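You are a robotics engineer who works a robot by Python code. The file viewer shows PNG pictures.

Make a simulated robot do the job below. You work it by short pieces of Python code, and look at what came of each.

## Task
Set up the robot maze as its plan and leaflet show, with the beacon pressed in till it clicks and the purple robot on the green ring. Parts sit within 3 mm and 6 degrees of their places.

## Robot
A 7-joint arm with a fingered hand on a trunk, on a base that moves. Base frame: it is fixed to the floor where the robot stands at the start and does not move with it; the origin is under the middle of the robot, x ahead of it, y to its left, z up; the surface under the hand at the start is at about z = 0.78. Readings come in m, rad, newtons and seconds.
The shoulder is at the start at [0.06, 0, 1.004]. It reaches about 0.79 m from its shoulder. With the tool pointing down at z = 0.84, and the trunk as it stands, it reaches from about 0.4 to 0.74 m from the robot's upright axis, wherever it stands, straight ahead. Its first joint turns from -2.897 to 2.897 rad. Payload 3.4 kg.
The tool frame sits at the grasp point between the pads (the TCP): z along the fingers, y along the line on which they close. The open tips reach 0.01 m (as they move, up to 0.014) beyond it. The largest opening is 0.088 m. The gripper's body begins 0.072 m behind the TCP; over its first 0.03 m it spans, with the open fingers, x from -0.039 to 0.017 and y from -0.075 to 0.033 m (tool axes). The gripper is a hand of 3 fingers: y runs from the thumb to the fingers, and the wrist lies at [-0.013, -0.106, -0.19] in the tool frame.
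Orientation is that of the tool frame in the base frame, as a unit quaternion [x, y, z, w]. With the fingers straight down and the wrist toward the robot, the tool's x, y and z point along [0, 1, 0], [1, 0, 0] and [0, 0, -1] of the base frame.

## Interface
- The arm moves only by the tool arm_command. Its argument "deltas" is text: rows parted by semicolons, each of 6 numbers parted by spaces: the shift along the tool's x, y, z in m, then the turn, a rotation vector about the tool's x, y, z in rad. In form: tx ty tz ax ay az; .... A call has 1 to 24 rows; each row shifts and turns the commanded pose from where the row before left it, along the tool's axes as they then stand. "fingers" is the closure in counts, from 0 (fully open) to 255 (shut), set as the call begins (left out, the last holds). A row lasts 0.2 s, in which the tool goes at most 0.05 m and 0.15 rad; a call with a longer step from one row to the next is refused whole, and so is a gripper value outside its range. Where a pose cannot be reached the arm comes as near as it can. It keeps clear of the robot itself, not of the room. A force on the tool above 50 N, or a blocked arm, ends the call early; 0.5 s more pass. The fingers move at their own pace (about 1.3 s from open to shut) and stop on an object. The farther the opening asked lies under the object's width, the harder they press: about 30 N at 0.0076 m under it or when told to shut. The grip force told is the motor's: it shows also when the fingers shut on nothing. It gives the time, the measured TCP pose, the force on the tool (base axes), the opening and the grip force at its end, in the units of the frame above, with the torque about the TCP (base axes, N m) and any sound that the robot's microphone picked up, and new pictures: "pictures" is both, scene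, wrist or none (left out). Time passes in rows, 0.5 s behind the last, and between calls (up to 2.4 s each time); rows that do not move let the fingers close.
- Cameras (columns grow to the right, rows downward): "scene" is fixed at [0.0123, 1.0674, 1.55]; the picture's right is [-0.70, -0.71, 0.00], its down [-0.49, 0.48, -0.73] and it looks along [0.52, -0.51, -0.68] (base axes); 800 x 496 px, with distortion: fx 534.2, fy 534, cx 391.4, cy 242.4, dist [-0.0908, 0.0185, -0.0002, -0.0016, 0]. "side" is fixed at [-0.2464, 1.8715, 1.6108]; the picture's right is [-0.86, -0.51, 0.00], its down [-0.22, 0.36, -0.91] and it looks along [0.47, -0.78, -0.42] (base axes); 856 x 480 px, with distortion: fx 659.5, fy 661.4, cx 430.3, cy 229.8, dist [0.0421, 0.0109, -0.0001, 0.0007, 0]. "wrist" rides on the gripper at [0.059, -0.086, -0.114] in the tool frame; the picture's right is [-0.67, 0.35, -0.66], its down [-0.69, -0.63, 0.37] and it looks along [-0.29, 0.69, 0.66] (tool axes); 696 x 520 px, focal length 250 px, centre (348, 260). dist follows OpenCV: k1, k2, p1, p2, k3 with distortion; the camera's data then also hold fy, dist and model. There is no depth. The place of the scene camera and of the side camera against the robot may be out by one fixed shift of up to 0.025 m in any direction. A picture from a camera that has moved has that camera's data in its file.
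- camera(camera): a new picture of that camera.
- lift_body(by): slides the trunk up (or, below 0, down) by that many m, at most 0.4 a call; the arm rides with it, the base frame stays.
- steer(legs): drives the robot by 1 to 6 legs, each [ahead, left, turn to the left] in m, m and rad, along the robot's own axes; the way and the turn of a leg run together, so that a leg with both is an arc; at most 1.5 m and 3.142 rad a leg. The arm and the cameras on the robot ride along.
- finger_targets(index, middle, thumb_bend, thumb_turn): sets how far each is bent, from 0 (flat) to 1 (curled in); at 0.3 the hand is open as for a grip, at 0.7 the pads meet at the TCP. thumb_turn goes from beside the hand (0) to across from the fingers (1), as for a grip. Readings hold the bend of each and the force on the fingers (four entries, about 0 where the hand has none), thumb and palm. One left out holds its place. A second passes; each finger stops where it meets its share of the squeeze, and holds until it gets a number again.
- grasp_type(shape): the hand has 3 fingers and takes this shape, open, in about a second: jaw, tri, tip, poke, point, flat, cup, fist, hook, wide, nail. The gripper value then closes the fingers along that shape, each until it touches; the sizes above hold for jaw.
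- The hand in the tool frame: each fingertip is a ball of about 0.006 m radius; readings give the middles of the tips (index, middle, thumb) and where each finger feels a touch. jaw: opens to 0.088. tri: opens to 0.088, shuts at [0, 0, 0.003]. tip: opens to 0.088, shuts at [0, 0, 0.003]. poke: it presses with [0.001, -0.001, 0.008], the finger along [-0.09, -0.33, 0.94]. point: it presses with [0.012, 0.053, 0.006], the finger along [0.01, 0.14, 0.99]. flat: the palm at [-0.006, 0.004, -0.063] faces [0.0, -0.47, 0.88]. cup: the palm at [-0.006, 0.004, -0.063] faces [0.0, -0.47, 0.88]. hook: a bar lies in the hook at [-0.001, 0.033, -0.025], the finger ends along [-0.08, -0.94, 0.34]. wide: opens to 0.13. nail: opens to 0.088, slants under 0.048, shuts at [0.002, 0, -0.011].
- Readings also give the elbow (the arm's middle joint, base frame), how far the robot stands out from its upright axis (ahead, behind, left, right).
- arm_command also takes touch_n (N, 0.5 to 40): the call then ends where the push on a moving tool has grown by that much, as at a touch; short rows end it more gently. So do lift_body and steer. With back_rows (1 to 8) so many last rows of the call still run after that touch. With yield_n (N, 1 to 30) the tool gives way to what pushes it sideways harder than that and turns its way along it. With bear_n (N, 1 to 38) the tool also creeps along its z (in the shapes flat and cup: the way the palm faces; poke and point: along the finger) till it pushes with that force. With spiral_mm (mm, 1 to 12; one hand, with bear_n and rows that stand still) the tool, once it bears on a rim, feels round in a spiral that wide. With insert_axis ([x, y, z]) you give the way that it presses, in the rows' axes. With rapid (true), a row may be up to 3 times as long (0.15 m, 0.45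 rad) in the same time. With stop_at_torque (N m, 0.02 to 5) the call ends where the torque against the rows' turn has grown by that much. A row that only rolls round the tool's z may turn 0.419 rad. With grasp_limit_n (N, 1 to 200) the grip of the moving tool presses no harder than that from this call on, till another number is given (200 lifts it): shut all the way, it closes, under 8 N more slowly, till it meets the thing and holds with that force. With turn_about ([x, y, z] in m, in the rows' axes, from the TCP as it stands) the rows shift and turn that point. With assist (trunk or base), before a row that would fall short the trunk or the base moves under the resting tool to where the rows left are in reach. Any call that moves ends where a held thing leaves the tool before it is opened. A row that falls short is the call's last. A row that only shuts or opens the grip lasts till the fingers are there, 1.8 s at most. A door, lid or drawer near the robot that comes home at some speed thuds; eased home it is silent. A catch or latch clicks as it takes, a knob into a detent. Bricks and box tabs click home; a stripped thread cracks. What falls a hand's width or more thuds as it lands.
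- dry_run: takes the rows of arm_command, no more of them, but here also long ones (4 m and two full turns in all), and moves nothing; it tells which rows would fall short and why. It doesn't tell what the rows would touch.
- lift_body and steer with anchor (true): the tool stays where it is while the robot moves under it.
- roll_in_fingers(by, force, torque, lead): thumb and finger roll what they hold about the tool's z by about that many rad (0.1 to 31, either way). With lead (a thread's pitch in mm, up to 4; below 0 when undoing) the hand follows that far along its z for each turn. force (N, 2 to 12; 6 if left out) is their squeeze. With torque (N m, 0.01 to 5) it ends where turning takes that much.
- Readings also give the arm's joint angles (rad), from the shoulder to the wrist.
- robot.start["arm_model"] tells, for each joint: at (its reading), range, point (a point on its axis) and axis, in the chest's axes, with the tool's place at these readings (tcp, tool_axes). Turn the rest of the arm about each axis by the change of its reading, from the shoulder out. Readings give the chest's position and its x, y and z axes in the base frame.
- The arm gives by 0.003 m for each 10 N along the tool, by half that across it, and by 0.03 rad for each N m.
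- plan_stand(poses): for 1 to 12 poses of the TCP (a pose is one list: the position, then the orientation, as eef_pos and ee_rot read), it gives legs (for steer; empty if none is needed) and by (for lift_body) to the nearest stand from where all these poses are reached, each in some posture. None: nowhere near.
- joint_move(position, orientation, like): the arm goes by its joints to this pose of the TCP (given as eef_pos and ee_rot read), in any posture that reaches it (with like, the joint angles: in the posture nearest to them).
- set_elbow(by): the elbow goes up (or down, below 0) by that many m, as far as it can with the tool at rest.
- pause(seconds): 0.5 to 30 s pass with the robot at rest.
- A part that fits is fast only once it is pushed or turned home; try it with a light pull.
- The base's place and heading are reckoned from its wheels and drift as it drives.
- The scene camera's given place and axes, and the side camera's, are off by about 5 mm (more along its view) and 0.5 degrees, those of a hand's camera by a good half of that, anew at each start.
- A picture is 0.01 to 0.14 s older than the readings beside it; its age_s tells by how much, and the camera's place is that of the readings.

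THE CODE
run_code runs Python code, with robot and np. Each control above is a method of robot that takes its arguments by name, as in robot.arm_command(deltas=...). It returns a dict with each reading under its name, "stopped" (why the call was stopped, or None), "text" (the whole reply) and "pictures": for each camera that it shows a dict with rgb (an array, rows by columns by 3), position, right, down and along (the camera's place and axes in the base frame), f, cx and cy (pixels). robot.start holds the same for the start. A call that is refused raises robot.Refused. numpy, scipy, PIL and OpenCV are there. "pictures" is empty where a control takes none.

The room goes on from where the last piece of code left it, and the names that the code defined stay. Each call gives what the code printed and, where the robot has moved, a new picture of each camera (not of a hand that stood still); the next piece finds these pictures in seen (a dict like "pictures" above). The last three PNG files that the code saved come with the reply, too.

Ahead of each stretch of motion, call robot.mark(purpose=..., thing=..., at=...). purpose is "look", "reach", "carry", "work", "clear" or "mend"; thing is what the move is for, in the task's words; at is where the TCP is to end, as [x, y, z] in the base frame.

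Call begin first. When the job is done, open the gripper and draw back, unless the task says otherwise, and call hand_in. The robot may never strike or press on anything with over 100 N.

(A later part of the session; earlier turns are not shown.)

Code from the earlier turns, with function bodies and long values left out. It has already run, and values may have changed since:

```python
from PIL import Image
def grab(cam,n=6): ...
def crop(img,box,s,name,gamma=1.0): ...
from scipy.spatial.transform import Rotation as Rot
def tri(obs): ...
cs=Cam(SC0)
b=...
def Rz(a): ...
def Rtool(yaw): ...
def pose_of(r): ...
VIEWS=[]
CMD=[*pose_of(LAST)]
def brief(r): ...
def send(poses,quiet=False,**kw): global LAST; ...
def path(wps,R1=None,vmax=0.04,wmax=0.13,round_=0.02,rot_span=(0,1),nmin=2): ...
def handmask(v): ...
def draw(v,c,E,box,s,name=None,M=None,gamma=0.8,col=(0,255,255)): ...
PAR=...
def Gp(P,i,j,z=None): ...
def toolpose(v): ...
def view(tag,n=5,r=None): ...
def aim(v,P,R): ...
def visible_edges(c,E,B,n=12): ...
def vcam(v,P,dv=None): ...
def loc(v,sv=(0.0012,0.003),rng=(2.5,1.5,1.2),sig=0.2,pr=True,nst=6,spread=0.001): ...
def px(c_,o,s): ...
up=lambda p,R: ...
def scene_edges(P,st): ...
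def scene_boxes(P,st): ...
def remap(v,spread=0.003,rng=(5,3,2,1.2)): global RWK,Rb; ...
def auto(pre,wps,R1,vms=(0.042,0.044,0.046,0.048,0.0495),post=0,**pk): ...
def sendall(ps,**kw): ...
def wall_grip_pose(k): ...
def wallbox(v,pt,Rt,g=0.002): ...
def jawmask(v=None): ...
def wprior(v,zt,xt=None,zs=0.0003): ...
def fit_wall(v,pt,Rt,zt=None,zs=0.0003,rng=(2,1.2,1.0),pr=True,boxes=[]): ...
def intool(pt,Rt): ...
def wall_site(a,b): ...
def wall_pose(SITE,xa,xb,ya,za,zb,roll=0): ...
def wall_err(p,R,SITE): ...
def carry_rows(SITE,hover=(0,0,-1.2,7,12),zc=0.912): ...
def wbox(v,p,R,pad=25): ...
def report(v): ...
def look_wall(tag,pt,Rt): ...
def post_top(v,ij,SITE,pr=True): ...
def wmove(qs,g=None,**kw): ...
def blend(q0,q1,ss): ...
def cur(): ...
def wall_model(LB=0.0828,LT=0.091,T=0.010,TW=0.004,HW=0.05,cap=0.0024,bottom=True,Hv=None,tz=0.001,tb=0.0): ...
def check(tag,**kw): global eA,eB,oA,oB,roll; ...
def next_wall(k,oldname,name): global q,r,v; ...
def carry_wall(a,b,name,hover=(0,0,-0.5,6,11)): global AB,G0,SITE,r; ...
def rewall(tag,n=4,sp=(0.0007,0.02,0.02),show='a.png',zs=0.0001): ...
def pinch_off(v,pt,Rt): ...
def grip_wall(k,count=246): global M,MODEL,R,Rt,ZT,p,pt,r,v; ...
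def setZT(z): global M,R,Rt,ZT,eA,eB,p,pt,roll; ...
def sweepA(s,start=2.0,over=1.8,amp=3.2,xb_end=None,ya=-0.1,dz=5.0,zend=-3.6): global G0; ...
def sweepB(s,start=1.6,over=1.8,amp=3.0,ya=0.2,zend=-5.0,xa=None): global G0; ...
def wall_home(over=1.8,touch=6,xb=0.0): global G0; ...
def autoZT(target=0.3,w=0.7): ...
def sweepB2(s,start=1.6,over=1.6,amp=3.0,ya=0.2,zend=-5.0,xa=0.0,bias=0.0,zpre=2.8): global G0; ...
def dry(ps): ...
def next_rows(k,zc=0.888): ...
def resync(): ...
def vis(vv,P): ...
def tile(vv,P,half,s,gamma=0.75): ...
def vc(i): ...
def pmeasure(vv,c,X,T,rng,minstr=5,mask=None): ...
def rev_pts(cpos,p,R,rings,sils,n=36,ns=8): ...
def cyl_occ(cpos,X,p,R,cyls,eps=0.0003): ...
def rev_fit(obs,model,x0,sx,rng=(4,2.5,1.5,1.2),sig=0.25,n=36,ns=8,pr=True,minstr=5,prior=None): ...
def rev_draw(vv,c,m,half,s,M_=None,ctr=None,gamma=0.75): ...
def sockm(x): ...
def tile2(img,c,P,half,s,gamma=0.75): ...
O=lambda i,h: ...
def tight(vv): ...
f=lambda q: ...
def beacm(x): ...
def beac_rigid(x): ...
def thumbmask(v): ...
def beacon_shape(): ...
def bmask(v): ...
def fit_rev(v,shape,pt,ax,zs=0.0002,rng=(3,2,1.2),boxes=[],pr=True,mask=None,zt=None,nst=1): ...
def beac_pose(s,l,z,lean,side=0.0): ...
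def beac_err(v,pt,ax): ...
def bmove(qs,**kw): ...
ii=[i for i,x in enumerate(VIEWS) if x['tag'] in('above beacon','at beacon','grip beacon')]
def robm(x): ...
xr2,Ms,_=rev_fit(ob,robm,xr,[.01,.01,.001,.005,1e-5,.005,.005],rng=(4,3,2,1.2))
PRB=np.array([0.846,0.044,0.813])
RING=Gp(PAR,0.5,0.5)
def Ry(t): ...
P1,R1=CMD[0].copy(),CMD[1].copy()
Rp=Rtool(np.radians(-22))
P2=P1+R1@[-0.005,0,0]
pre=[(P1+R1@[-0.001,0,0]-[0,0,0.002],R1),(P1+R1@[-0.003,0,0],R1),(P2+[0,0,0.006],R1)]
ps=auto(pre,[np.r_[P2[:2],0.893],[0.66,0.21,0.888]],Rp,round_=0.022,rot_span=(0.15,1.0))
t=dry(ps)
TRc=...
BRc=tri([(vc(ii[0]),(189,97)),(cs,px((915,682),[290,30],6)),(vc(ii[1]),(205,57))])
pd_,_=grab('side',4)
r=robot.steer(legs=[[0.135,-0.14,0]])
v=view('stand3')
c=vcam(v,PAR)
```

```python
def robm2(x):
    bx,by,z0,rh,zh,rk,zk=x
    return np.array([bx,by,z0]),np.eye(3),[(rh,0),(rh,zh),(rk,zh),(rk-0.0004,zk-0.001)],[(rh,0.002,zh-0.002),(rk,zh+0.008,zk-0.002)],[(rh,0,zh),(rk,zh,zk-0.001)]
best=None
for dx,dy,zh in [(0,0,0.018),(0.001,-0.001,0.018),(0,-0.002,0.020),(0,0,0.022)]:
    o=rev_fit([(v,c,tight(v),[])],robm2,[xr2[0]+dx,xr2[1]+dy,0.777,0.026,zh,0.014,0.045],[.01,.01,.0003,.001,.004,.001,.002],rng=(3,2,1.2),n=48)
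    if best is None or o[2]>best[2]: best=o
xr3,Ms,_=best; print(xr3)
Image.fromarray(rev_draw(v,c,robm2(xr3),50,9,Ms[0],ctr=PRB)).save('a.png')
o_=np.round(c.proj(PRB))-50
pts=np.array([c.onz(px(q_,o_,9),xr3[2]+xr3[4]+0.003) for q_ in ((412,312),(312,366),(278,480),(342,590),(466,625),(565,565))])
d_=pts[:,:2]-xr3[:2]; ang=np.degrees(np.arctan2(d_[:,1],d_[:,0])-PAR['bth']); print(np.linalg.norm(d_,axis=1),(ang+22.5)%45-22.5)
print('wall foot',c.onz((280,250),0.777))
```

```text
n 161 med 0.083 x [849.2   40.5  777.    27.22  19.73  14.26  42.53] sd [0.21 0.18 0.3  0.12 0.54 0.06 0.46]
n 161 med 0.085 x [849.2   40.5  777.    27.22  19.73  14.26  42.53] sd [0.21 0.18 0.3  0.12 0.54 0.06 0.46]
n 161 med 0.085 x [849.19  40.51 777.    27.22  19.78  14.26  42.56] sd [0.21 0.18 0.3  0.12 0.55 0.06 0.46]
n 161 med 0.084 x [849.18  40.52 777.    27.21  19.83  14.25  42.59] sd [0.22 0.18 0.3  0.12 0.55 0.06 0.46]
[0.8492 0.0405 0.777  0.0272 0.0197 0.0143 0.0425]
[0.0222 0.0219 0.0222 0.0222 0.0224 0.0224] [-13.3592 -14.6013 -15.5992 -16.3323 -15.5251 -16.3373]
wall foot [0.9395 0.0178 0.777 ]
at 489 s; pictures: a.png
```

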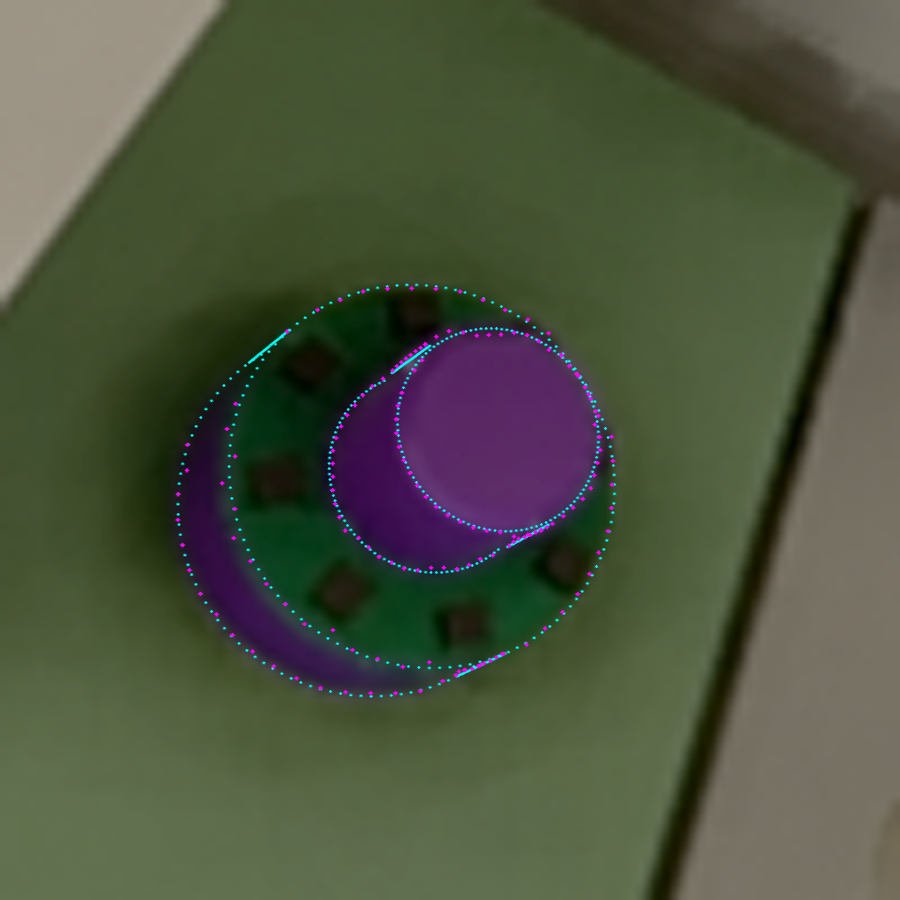

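```python
Pg=np.r_[xr3[:2],0.8155]-Rp@[-0.0015,-0.0004,0]
Pc,Rc=aim(v,Pg,Rp)
ps=path([np.r_[Pc[:2],0.865],Pc],Rc,vmax=0.032,round_=0.025); t=dry(ps); print(len(ps))
if 'every row is in reach' in t:
    robot.mark(purpose='reach',thing='purple robot',at=Pg.tolist())
    r=send(ps,fingers=122); print(r['joint angles'],r['fingertips'])
    v=view('at robot'); v['TP'],v['TR']=toolpose(v); c=vcam(v,PAR)
    RSH=[0.027,0.020,0.014,0.043]
    def rob_rigid(x): return robm2(np.r_[x[:3],RSH])
    o=rev_fit([(v,c,handmask(v),[])],rob_rigid,xr3[:3],[.005,.005,.001],rng=(5,3,2,1.2),n=48)
    print('in tool',v['TR'].T@(o[0]-v['TP'])*1e3,'axis',np.degrees(v['TR'].T@[0,0,1]))
    Image.fromarray(rev_draw(v,c,rob_rigid(o[0]),70,8,o[1][0],ctr=o[0]+[0,0,0.02])).save('a.png')
```

```text
every row is in reach
fingertips at the last pose, as now bent (base frame): [[0.872, 0.041, 0.813], [0.866, 0.028, 0.813], [0.829, 0.052, 0.814]]
8
t=491.5 eef_pos=[0.8487, 0.0433, 0.8151] wrist_force=[-0.1, -0.1, 0.1] moment=[0.02, -0.03, -0.03] width=0.0449 finger_force=0.0 finger forces=[0.1, 0.0, 0.0, 0.1, 0.6, 0.1] | stopped: None | touch: [-, -, [0.0003, -0.0275, 0.0074]] / joints allow a turn about the tool's z of: [1.047, -0.349]
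[0.646, 1.255, 0.267, 0.925, -0.136, 0.354, -0.236] [[0.0046, 0.0276, 0.0035], [-0.008, 0.029, 0.003], [0.0003, -0.0297, 0.0018]]
n 66 med 0.127 x [847.57  43.63 778.97] sd [0.17 0.21 0.39]
in tool [-0.4701 -0.875  34.8344] axis [ -0.0166   0.0554 -57.2958]
at 491 s; pictures: scene, wrist, side, a.png
```

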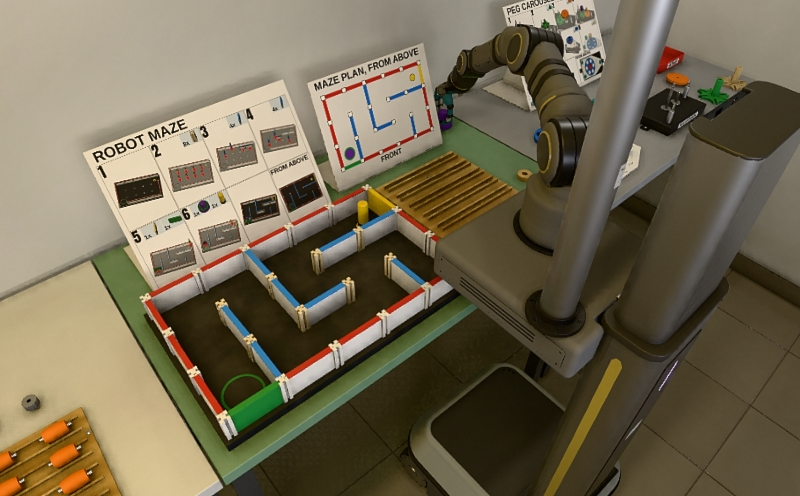

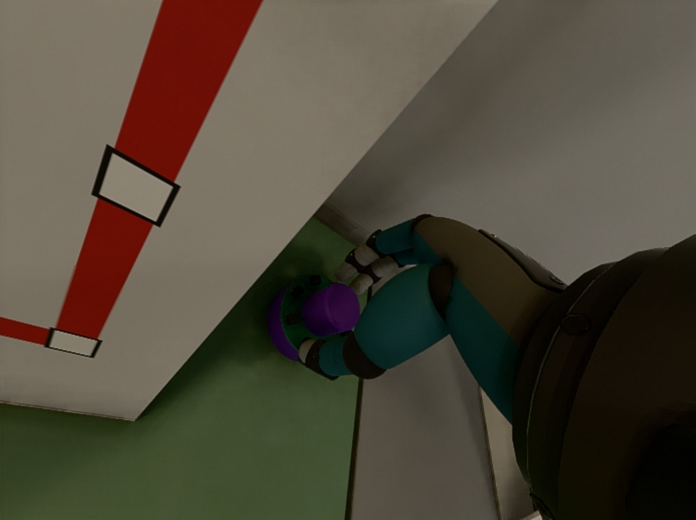

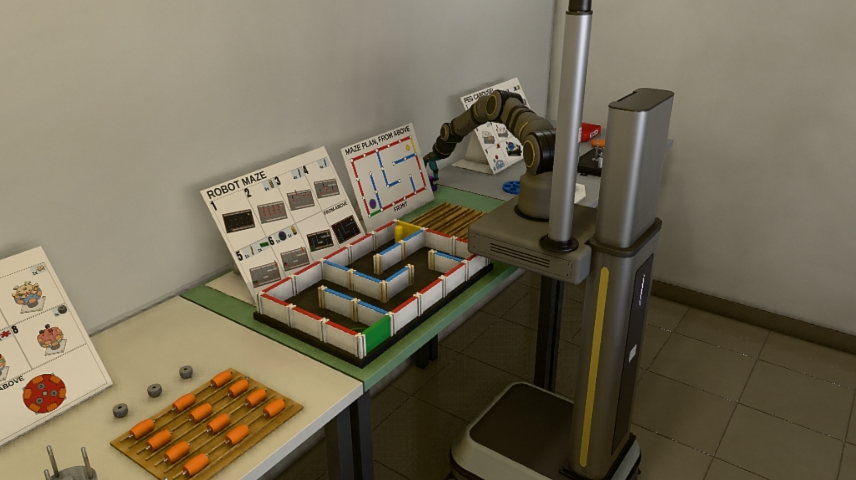

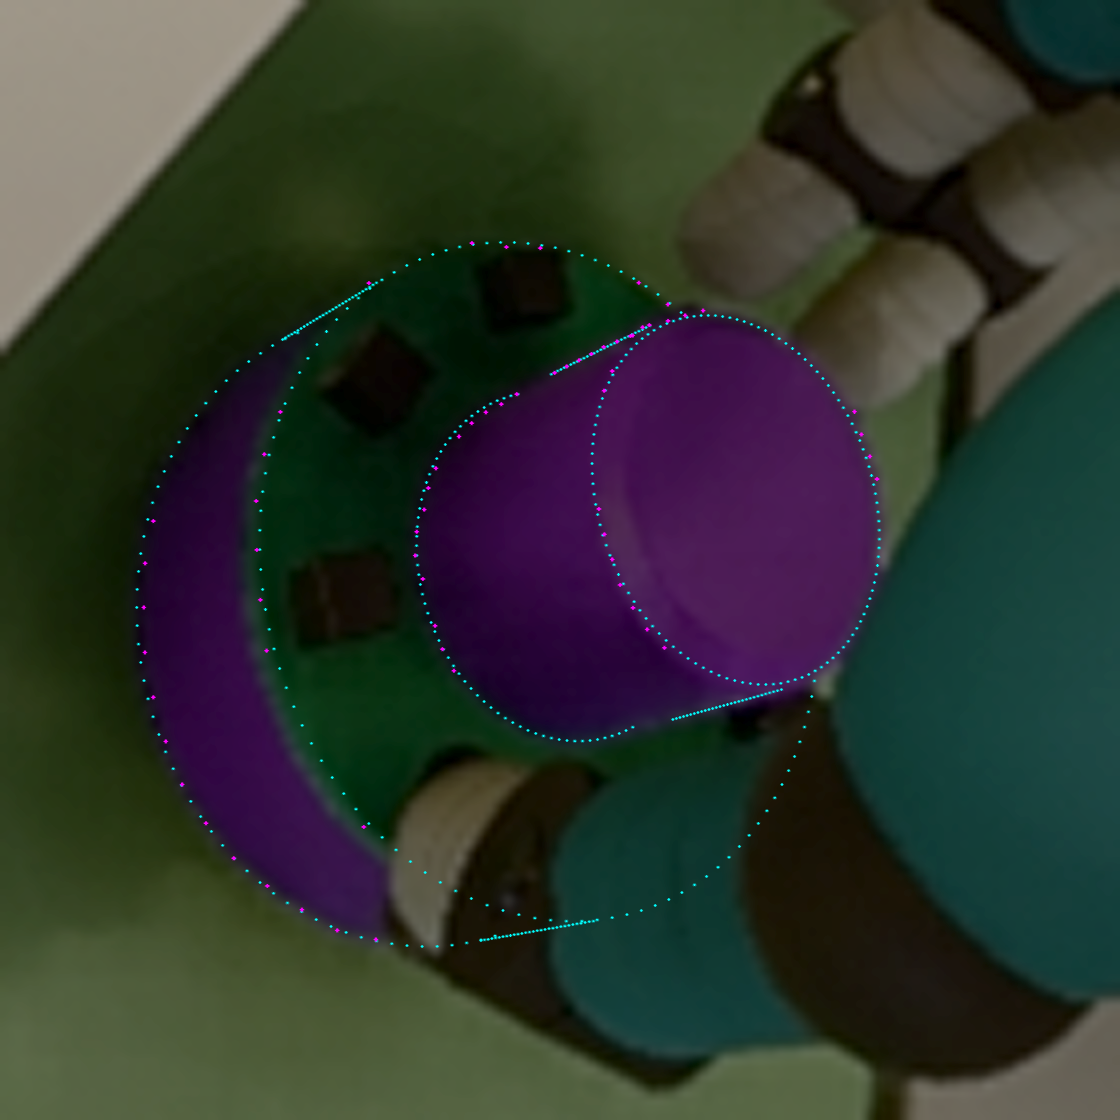

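```python
P1,R1=CMD[0].copy(),CMD[1].copy()
Pn=P1+[0,0,0.0032]+R1@[0.0008,-0.0004,0]
r=send([(Pn,R1)]*2); 
r=send([(Pn,R1)]*4,fingers=207); print(r['fingertips'])
v=view('grip robot'); v['TP'],v['TR']=toolpose(v); c=vcam(v,PAR)
o=rev_fit([(v,c,bmask(v),[])],rob_rigid,o[0],[.005,.005,.001],rng=(5,3,2,1.2),n=48)
print('in tool',v['TR'].T@(o[0]-v['TP'])*1e3,'axis',np.degrees(v['TR'].T@[0,0,1]))
def robm3(x): return robm2(np.r_[x[:3],0.027,x[3],0.014,x[4]])
o3=rev_fit([(v,c,bmask(v),[])],robm3,[*o[0],0.02,0.043],[.005,.005,.003,.003,.003],rng=(2,1.2),n=48)
Image.fromarray(rev_draw(v,c,robm3(o3[0]),70,8,o3[1][0],ctr=o[0]+[0,0,0.02])).save('a.png')
```

```text
t=492.8 eef_pos=[0.8491, 0.0434, 0.8171] wrist_force=[-0.3, 0.2, -1.3] moment=[0.01, 0.0, 0.03] width=0.0477 finger_force=0.0 finger forces=[0.1, 0.0, 0.1, 0.0, 0.0, 0.0] | stopped: None | joints allow a turn about the tool's z of: [1.047, -0.524]
t=494.9 eef_pos=[0.8493, 0.0435, 0.8171] wrist_force=[-0.6, -0.6, -0.3] moment=[0.03, -0.04, 0.01] width=0.0203 finger_force=12.5 finger forces=[8.1, 4.0, 0.0, 0.1, 11.9, 0.0] | stopped: None | mean force: [0.0, 0.14, -0.09] / touch: [[0.0038, 0.0125, 0.0024], [-0.0077, 0.0109, 0.0024], [-0.0005, -0.0142, 0.0017]] / joints allow a turn about the tool's z of: [1.047, -0.524]
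[[0.0056, 0.0143, 0.0027], [-0.0102, 0.0141, 0.0031], [-0.0001, -0.018, 0.0013]]
n 91 med 0.125 x [849.11  42.9  780.48] sd [0.09 0.16 0.22]
in tool [-1.4757 -0.632  37.8878] axis [  0.0006   0.1056 -57.2957]
n 96 med 0.128 x [848.94  43.3  781.72  18.71  42.29] sd [0.1  0.17 0.49 0.33 0.37]
at 495 s; pictures: scene, wrist, side, a.png
```

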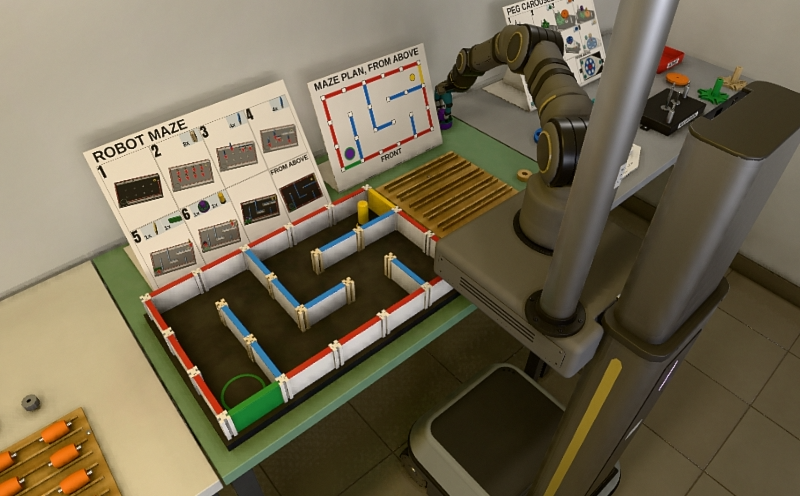

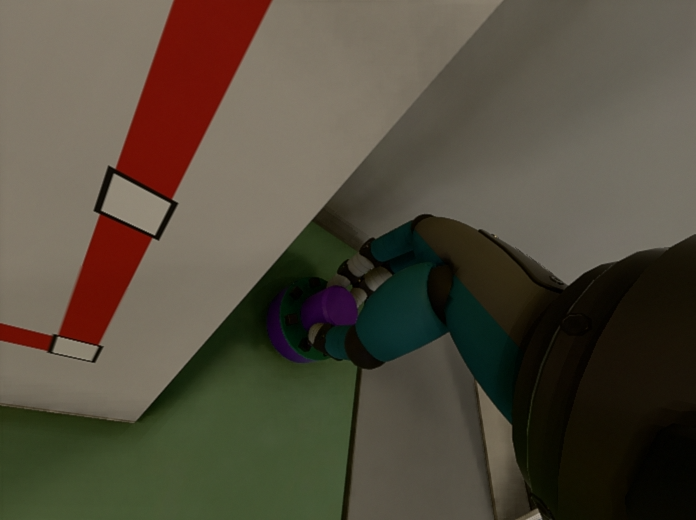

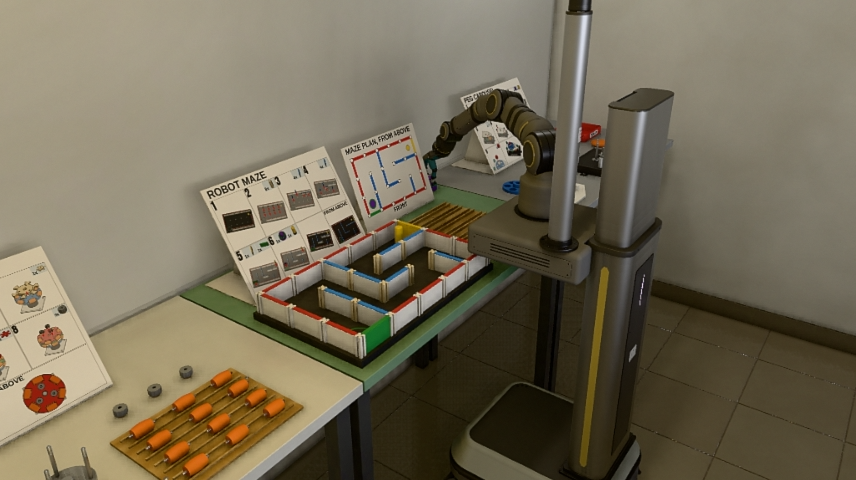

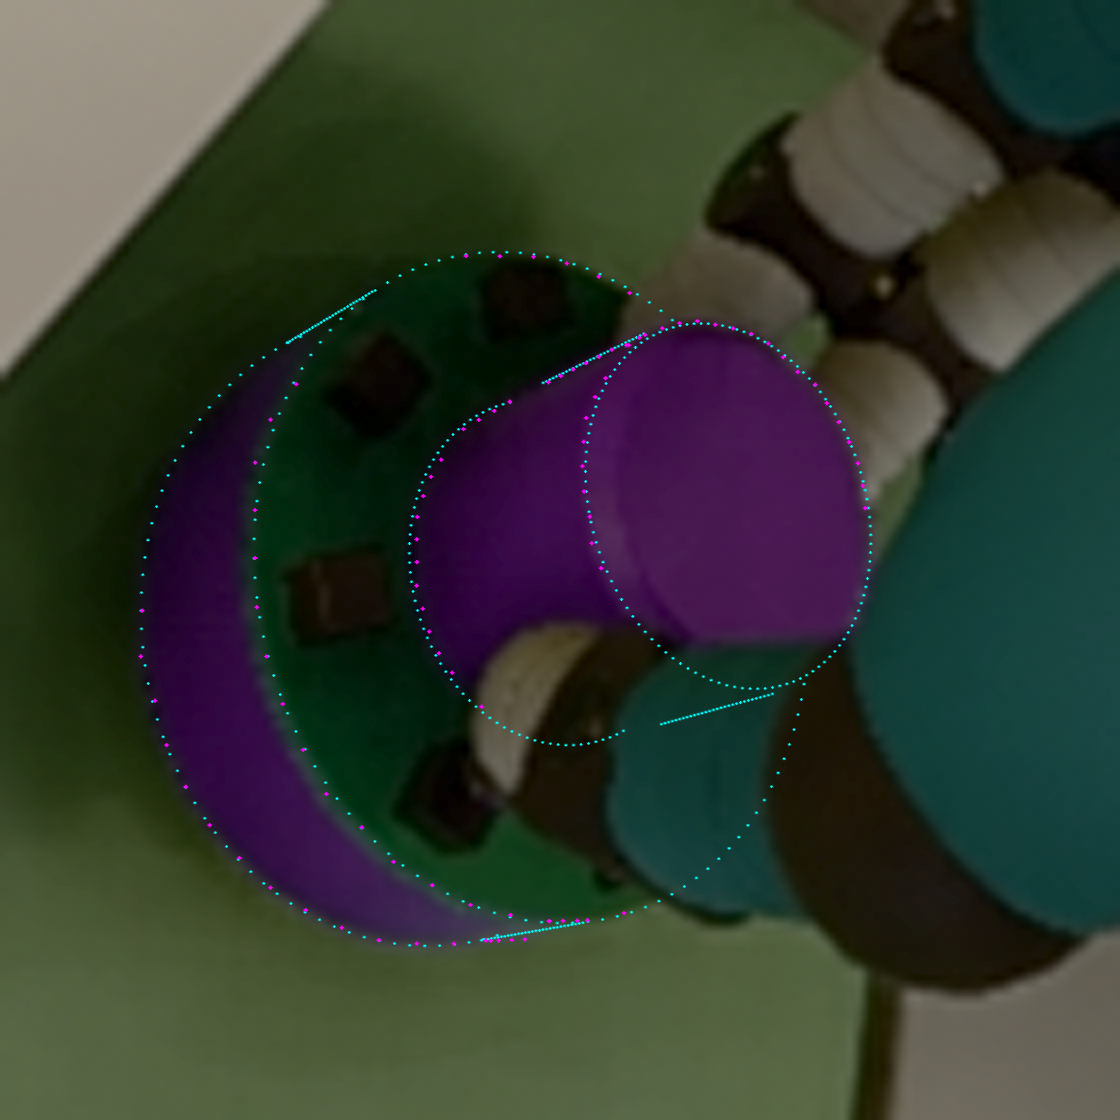

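```python
ZR=0.039; pt=np.array([-0.0018,-0.0003,ZR]); ax=v['TR'].T@np.array([0,0,1.])
o_=np.round(c.proj(o[0]+[0,0,0.02]))-70
pts=np.array([c.onz(px(q_,o_,8),o3[0][2]+o3[0][3]+0.0035) for q_ in ((525,295),(378,383),(342,595),(452,797))])
d_=pts[:,:2]-o3[0][:2]; ang=np.degrees(np.arctan2(d_[:,1],d_[:,0])-PAR['bth']); sa=((ang+22.5)%45-22.5); print(np.linalg.norm(d_,axis=1),sa)
turn=np.radians(45-sa.mean()); Rr=Rz(turn)@CMD[1]; print(np.degrees(turn))
P1,R1=CMD[0].copy(),CMD[1].copy()
Pe=np.r_[RING[:2],0.905]-Rr@[pt[0],pt[1],0]
pre=[(P1+[0,0,0.006],R1),(P1+[-0.002,0,0.022],R1)]
ps=auto(pre,[[0.83,0.043,0.885],[0.715,0.09,0.925],[0.70,0.52,0.928],np.r_[Pe[:2]+[0.015,-0.035],0.922],Pe],Rr,vms=(0.0495,),round_=0.2,rot_span=(0.12,0.95)); print(len(ps)); print(np.array([q_[0] for q_ in ps]))
t=dry(ps); t=dry(ps[1::2]+[(Pe,Rr),(Pe-[0,0,0.072],Rr)])
```

```text
[0.022  0.0222 0.0222 0.0224] [-15.4692 -15.699  -16.5886 -17.7467]
61.37588625428723
30
[[0.8497 0.0455 0.825 ]
 [0.8477 0.0455 0.841 ]
 [0.8464 0.0453 0.8442]
 [0.8425 0.0448 0.8539]
 [0.835  0.0445 0.8695]
 [0.817  0.0495 0.885 ]
 [0.7904 0.0593 0.8982]
 [0.7583 0.0759 0.9099]
 [0.7349 0.1134 0.9179]
 [0.7215 0.16   0.9224]
 [0.714  0.2081 0.9247]
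 [0.7098 0.2566 0.9259]
 [0.7075 0.3053 0.9265]
 [0.7049 0.354  0.9268]
 [0.7002 0.4025 0.927 ]
 [0.693  0.4507 0.927 ]
 [0.6831 0.4984 0.927 ]
 [0.6708 0.5456 0.9267]
 [0.6559 0.592  0.9264]
 [0.6385 0.6375 0.9259]
 [0.6188 0.6821 0.9253]
 [0.5975 0.7259 0.9246]
 [0.5758 0.7696 0.9236]
 [0.5557 0.8101 0.9223]
 [0.5388 0.8444 0.9207]
 [0.525  0.8725 0.9186]
 [0.5145 0.8943 0.9159]
 [0.5078 0.9094 0.9107]
 [0.504  0.9182 0.9064]
 [0.5028 0.9211 0.905 ]]
every row is in reach
fingertips at the last pose, as now bent (base frame): [[0.566, 0.824, 0.917], [0.574, 0.81, 0.917], [0.542, 0.8, 0.918]]
every row is in reach
fingertips at the last pose, as now bent (base frame): [[0.512, 0.935, 0.828], [0.521, 0.922, 0.828], [0.49, 0.91, 0.829]]
at 495 s; pictures: scene, wrist, side
```

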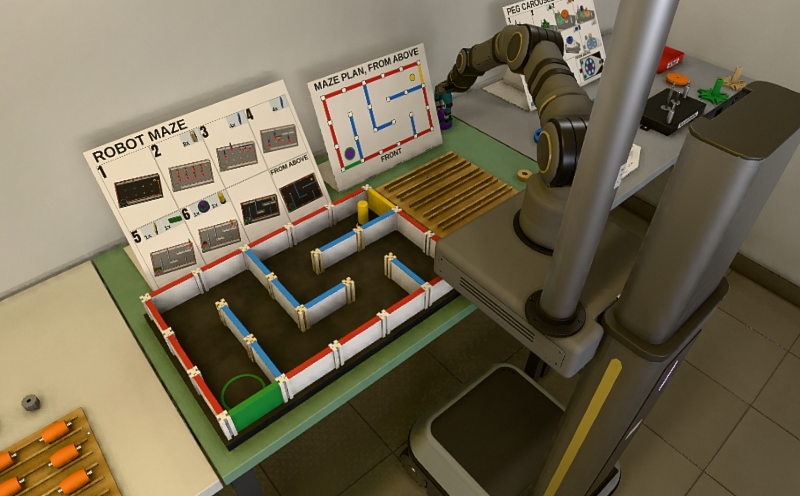

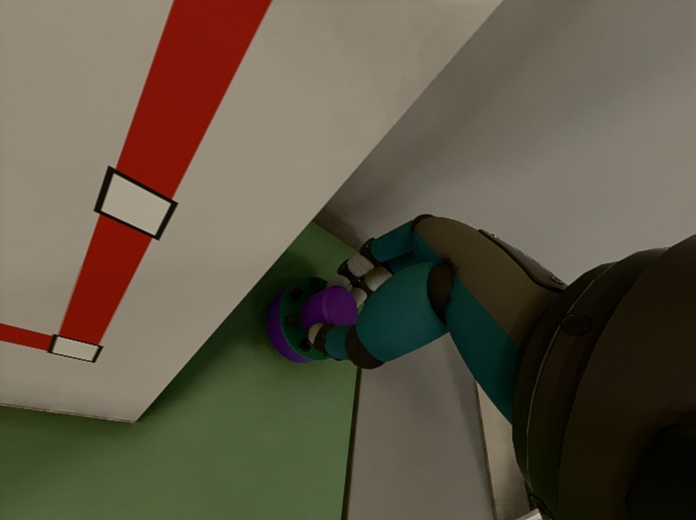

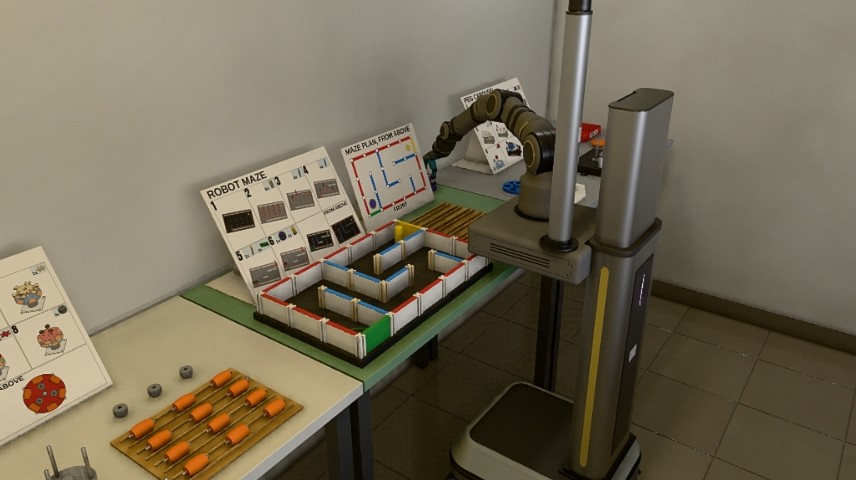

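```python
allp=[(P1,R1)]+ps; S=np.r_[0,np.cumsum([np.linalg.norm(allp[k+1][0]-allp[k][0]) for k in range(len(allp)-1)])]
head=[0.007,0.02,0.034,0.046]; tail=[0.046,0.032,0.014]; mid=(S[-1]-sum(head)-sum(tail))/17; print(S[-1],mid)
if mid>0.0497:
    head=[0.008,0.024,0.042]; tail=[0.04,0.018]; mid=(S[-1]-sum(head)-sum(tail))/19; steps=head+[mid]*19+tail
else: steps=head+[mid]*17+tail
print(mid); ss=np.minimum(np.cumsum(steps),S[-1])
from scipy.spatial.transform import Slerp
sl=Slerp(S,Rot.from_matrix([q_[1] for q_ in allp])); PP=np.array([q_[0] for q_ in allp])
ps2=[(np.array([np.interp(s_,S,PP[:,k]) for k in range(3)]),sl(s_).as_matrix()) for s_ in ss]
t=dry(ps2)
if 'every row is in reach' in t and mid<0.0499:
    robot.mark(purpose='carry',thing='purple robot',at=[*RING[:2],0.835])
    r=send(ps2); print(r['fingertips'],r['joint angles'])
    resync(); v=view('above ring'); v['TP'],v['TR']=toolpose(v); v['held']=[(v['TP']+v['TR']@(pt+ax*0.02),v['TR'],(0.028,0.028,0.025))]
    loc(v,sv=(0.006,0.006),rng=(7,4.5,2.8,1.8,1.2),nst=16,spread=0.004); c=vcam(v,PAR)
    E,_=scene_edges(PAR,v['st']); draw(v,c,visible_edges(c,E,scene_boxes(PAR,v['st'])),(100,60,500,460),3,'a.png')
```

```text
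1.044635718231639 0.04974327754303759
0.04803345885429679
every row is in reach
fingertips at the last pose, as now bent (base frame): [[0.512, 0.936, 0.9], [0.521, 0.923, 0.9], [0.49, 0.91, 0.901]]
t=501.2 eef_pos=[0.5056, 0.9186, 0.9038] wrist_force=[-0.5, -0.2, -0.9] moment=[-0.01, -0.05, -0.01] width=0.0197 finger_force=12.5 finger forces=[7.9, 4.1, 0.0, 0.0, 11.2, 0.0] | stopped: None | touch: [[0.0046, 0.0126, 0.0026], [-0.0082, 0.0115, 0.0029], [-0.0004, -0.0137, 0.0022]] / joints allow a turn about the tool's z of: [0.0, -1.745]
[[0.0056, 0.0143, 0.0027], [-0.0086, 0.0151, 0.0029], [-0.0001, -0.018, 0.0013]] [-1.873, 0.951, -0.728, 1.403, 0.34, 0.438, 0.499]
resync [ 1.6642  0.6241 -2.3599]
loc above ring 114 med 0.093 sc [78, 78, 78, 78] dv [-0.7 -1.6  0.3  0.5 -0.6 -0.7] TP [0.5039 0.9194 0.9038] tool-cmd [-0.56 -2.34  1.16]
at 501 s; pictures: scene, wrist, side, a.png
```

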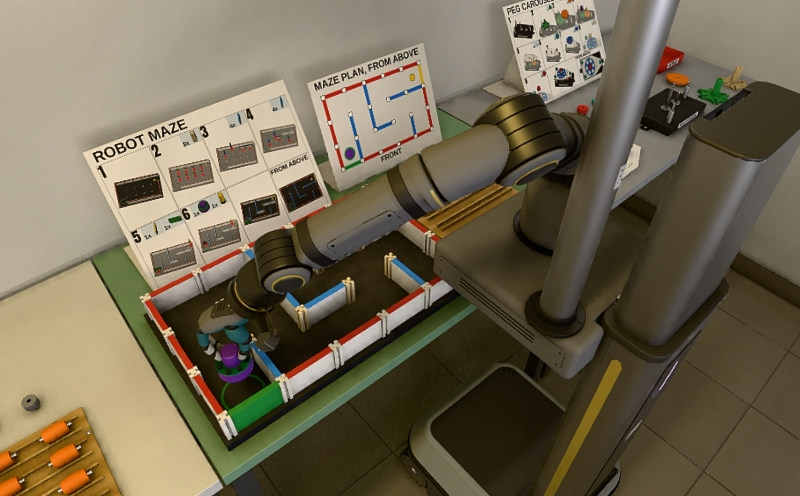

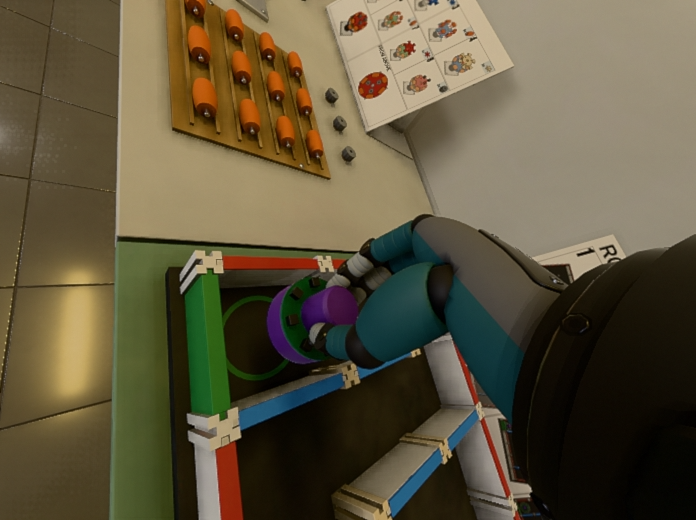

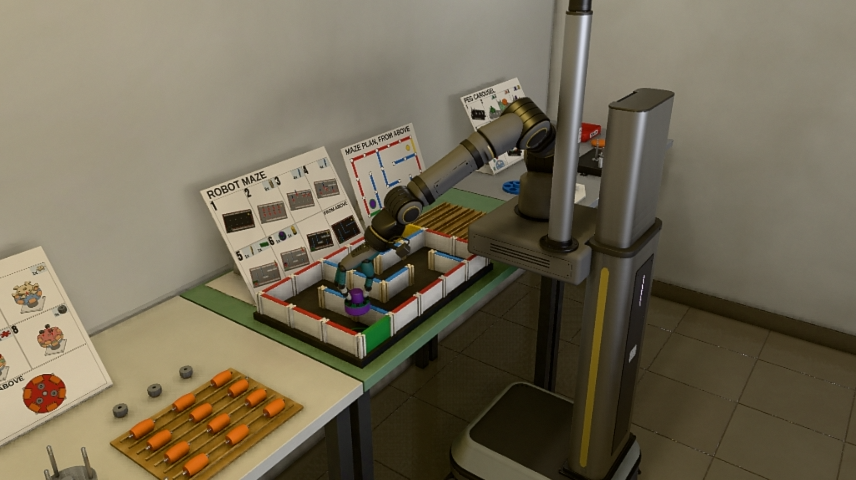

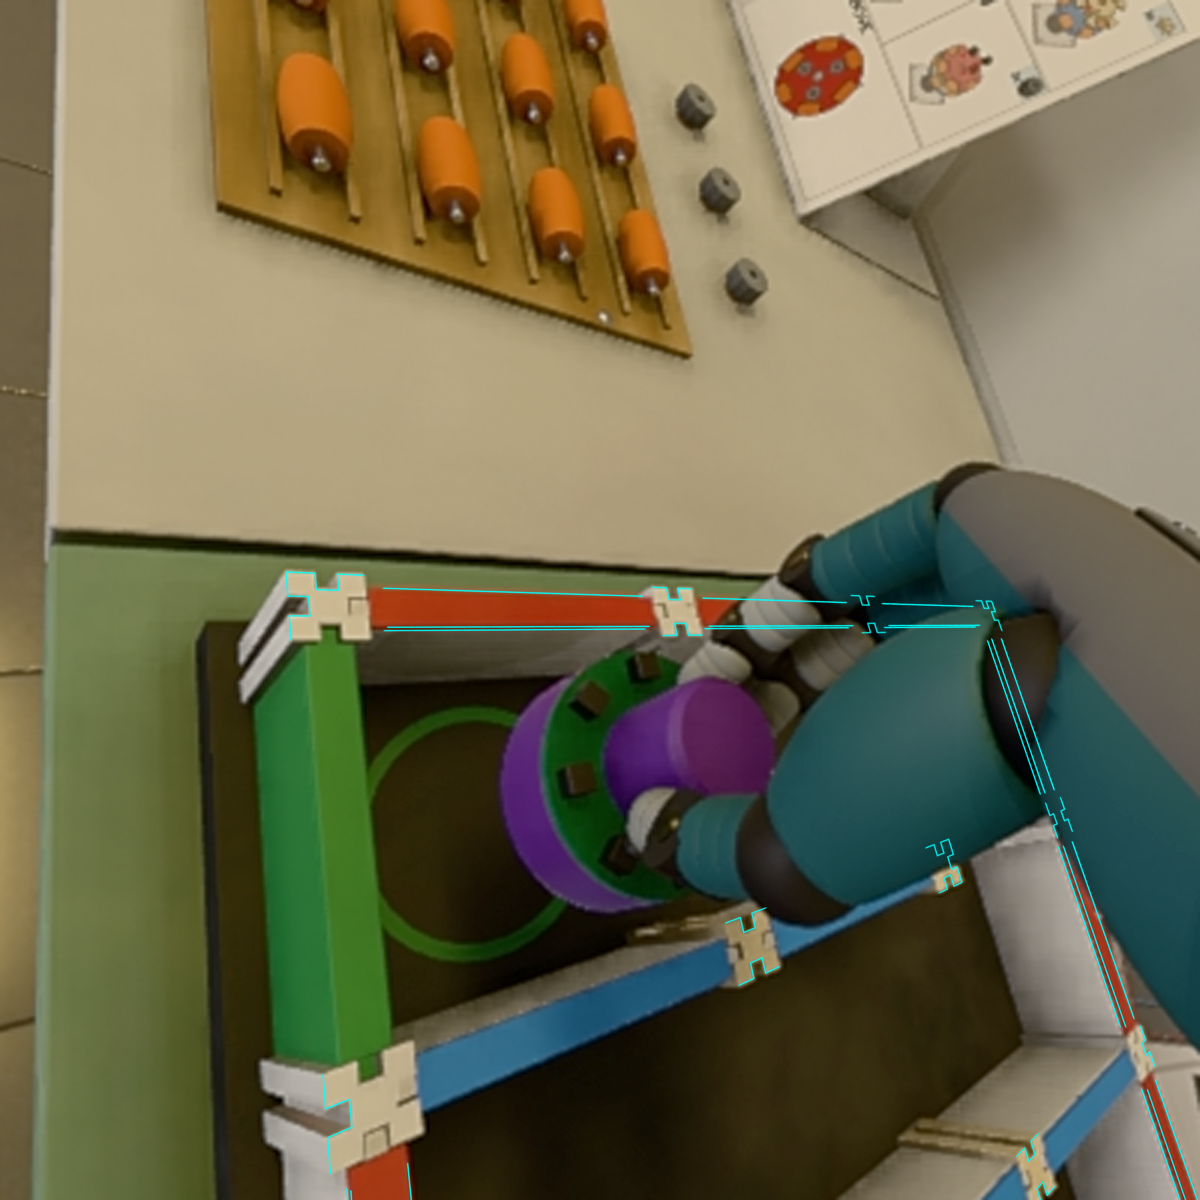

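```python
bx_=scene_boxes(PAR,v['st'])+v['held']+[(Gp(PAR,0.5,0,0.821),Rz(PAR['bth']),(0.005,0.045,0.025))]
xg,Mg,_=rev_fit([(v,c,bmask(v),bx_)],sockm,[*RING,0.034,0.038],[.005,.005,.0001,.005,.005],rng=(4,2,1.2),n=72); print('ring - cell centre',(xg[:3]-RING)*1e3)
RS=([(0.027,0.0005),(0.027,0.020),(0.014,0.020),(0.0136,0.0432)],[(0.027,0.003,0.018),(0.014,0.028,0.041)],[(0.027,0,0.020),(0.014,0.020,0.043)])
def rob_err(v,pt,ax):
    b=Rz(PAR['bth']).T@(v['TP']+v['TR']@pt-RING)*1e3; a=Rz(PAR['bth']).T@v['TR']@ax; print('base fwd,left,z',np.round(b,2),'tilt deg',np.round(np.degrees(a[:2]),2)); return b
def rob_pose(z,f=0,l=0):
    a0=Rr@ax; w=np.cross(a0,[0,0,1]); R_=Rot.from_rotvec(w).as_matrix()@Rr
    return RING+Rz(PAR['bth'])@np.array([f,l,z])*1e-3-R_@pt,R_
print('z free',end=' '); fit_rev(v,RS,pt,ax,zs=0.003,nst=4,zt=ZR)
pt,ax,m_,M_=fit_rev(v,RS,pt,ax,zs=0.0003,nst=4,zt=ZR); rob_err(v,pt,ax)
Image.fromarray(rev_draw(v,c,m_,70,8,M_)).save('a.png')
```

```text
n 74 med 0.043 x [503.57 919.55 796.39  32.08  36.06] sd [0.1  0.05 0.1  0.07 0.07]
ring - cell centre [-0.1093  0.0473 -0.0003]
z free n 130 sc 77 base in tool [-2.16 -0.37 38.71] tilt deg [ 0.89 -0.01] at pads [-1.6  -0.38]
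n 130 sc 77 base in tool [-2.18 -0.34 38.83] tilt deg [0.87 0.05] at pads [-1.64 -0.31]
base fwd,left,z [ 1.28 -2.06 68.59] tilt deg [-0.29  0.87]
at 501 s; pictures: a.png
```

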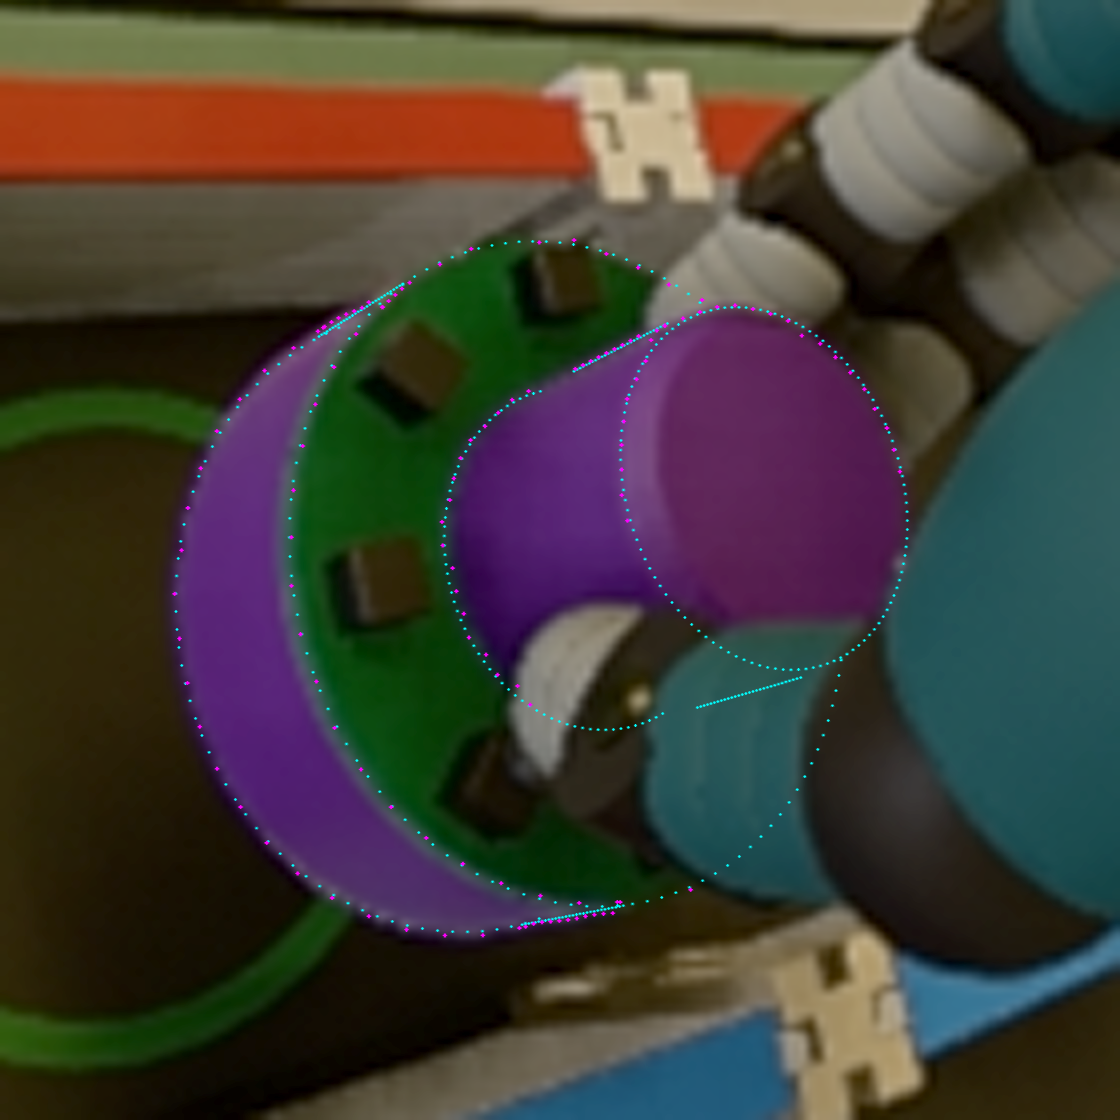

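```python
Pc,Rc=aim(v,*rob_pose(4.5))
ps=path([np.r_[Pc[:2],Pc[2]+0.045],Pc],Rc,vmax=0.02,round_=0.01,rot_span=(0,0.4)); t=dry(ps+[(Pc-[0,0,0.007],Rc)])
def rcheck(tag):
    global v,pt,ax,c,b
    v=view(tag); v['TP'],v['TR']=toolpose(v); v['held']=[(v['TP']+v['TR']@(pt+ax*0.02),v['TR'],(0.028,0.028,0.025))]
    loc(v,sv=(0.004,0.005),rng=(5.5,3.2,1.8,1.2),nst=12,spread=0.002); c=vcam(v,PAR)
    occ=scene_boxes(PAR,v['st'])+[(Gp(PAR,0.5,0,0.821),Rz(PAR['bth']),(0.0055,0.045,0.0255))]
    pt,ax,m_,M_=fit_rev(v,RS,pt,ax,zs=0.0004,nst=4,zt=ZR,boxes=occ); b=rob_err(v,pt,ax)
    ctr=v['TP']+v['TR']@(pt+ax*0.02)
    Image.fromarray(np.hstack([rev_draw(v,c,m_,75,5,M_,ctr=ctr),rev_draw(v,c,sockm(np.r_[RING,0.032,0.036]),75,5,None,ctr=ctr)])).save('a.png')
if 'every row is in reach' in t:
    r=send(ps); print(r['joint angles'],r['elbow']); rcheck('low ring')
```

```text
every row is in reach
fingertips at the last pose, as now bent (base frame): [[0.511, 0.937, 0.829], [0.521, 0.926, 0.829], [0.489, 0.911, 0.83]]
t=503.1 eef_pos=[0.5053, 0.9236, 0.8378] wrist_force=[-1.0, 0.0, -0.4] moment=[0.0, 0.01, -0.01] width=0.0196 finger_force=13.2 finger forces=[9.5, 4.2, 0.0, 0.1, 13.1, 0.0] | stopped: None | touch: [[0.0051, 0.0126, 0.0027], [-0.0078, 0.0113, 0.004], [-0.001, -0.0135, 0.0019]] / joints allow a turn about the tool's z of: [0.175, -1.745]
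[-1.824, 1.093, -0.654, 1.363, 0.372, 0.314, 0.524] [0.287, 0.6201, 1.1945]
loc low ring 61 med 0.077 sc [40, 40, 40, 40] dv [-0.8 -0.1 -1.   0.8  2.  -2.2] TP [0.5029 0.9239 0.838 ] tool-cmd [-0.6   0.62 -0.59]
n 100 sc 77 base in tool [-2.36  0.32 39.25] tilt deg [ 1.39 -0.41] at pads [-1.49  0.05]
base fwd,left,z [0.35 3.31 2.32] tilt deg [-0.75  0.  ]
at 503 s; pictures: scene, wrist, side, a.png
```

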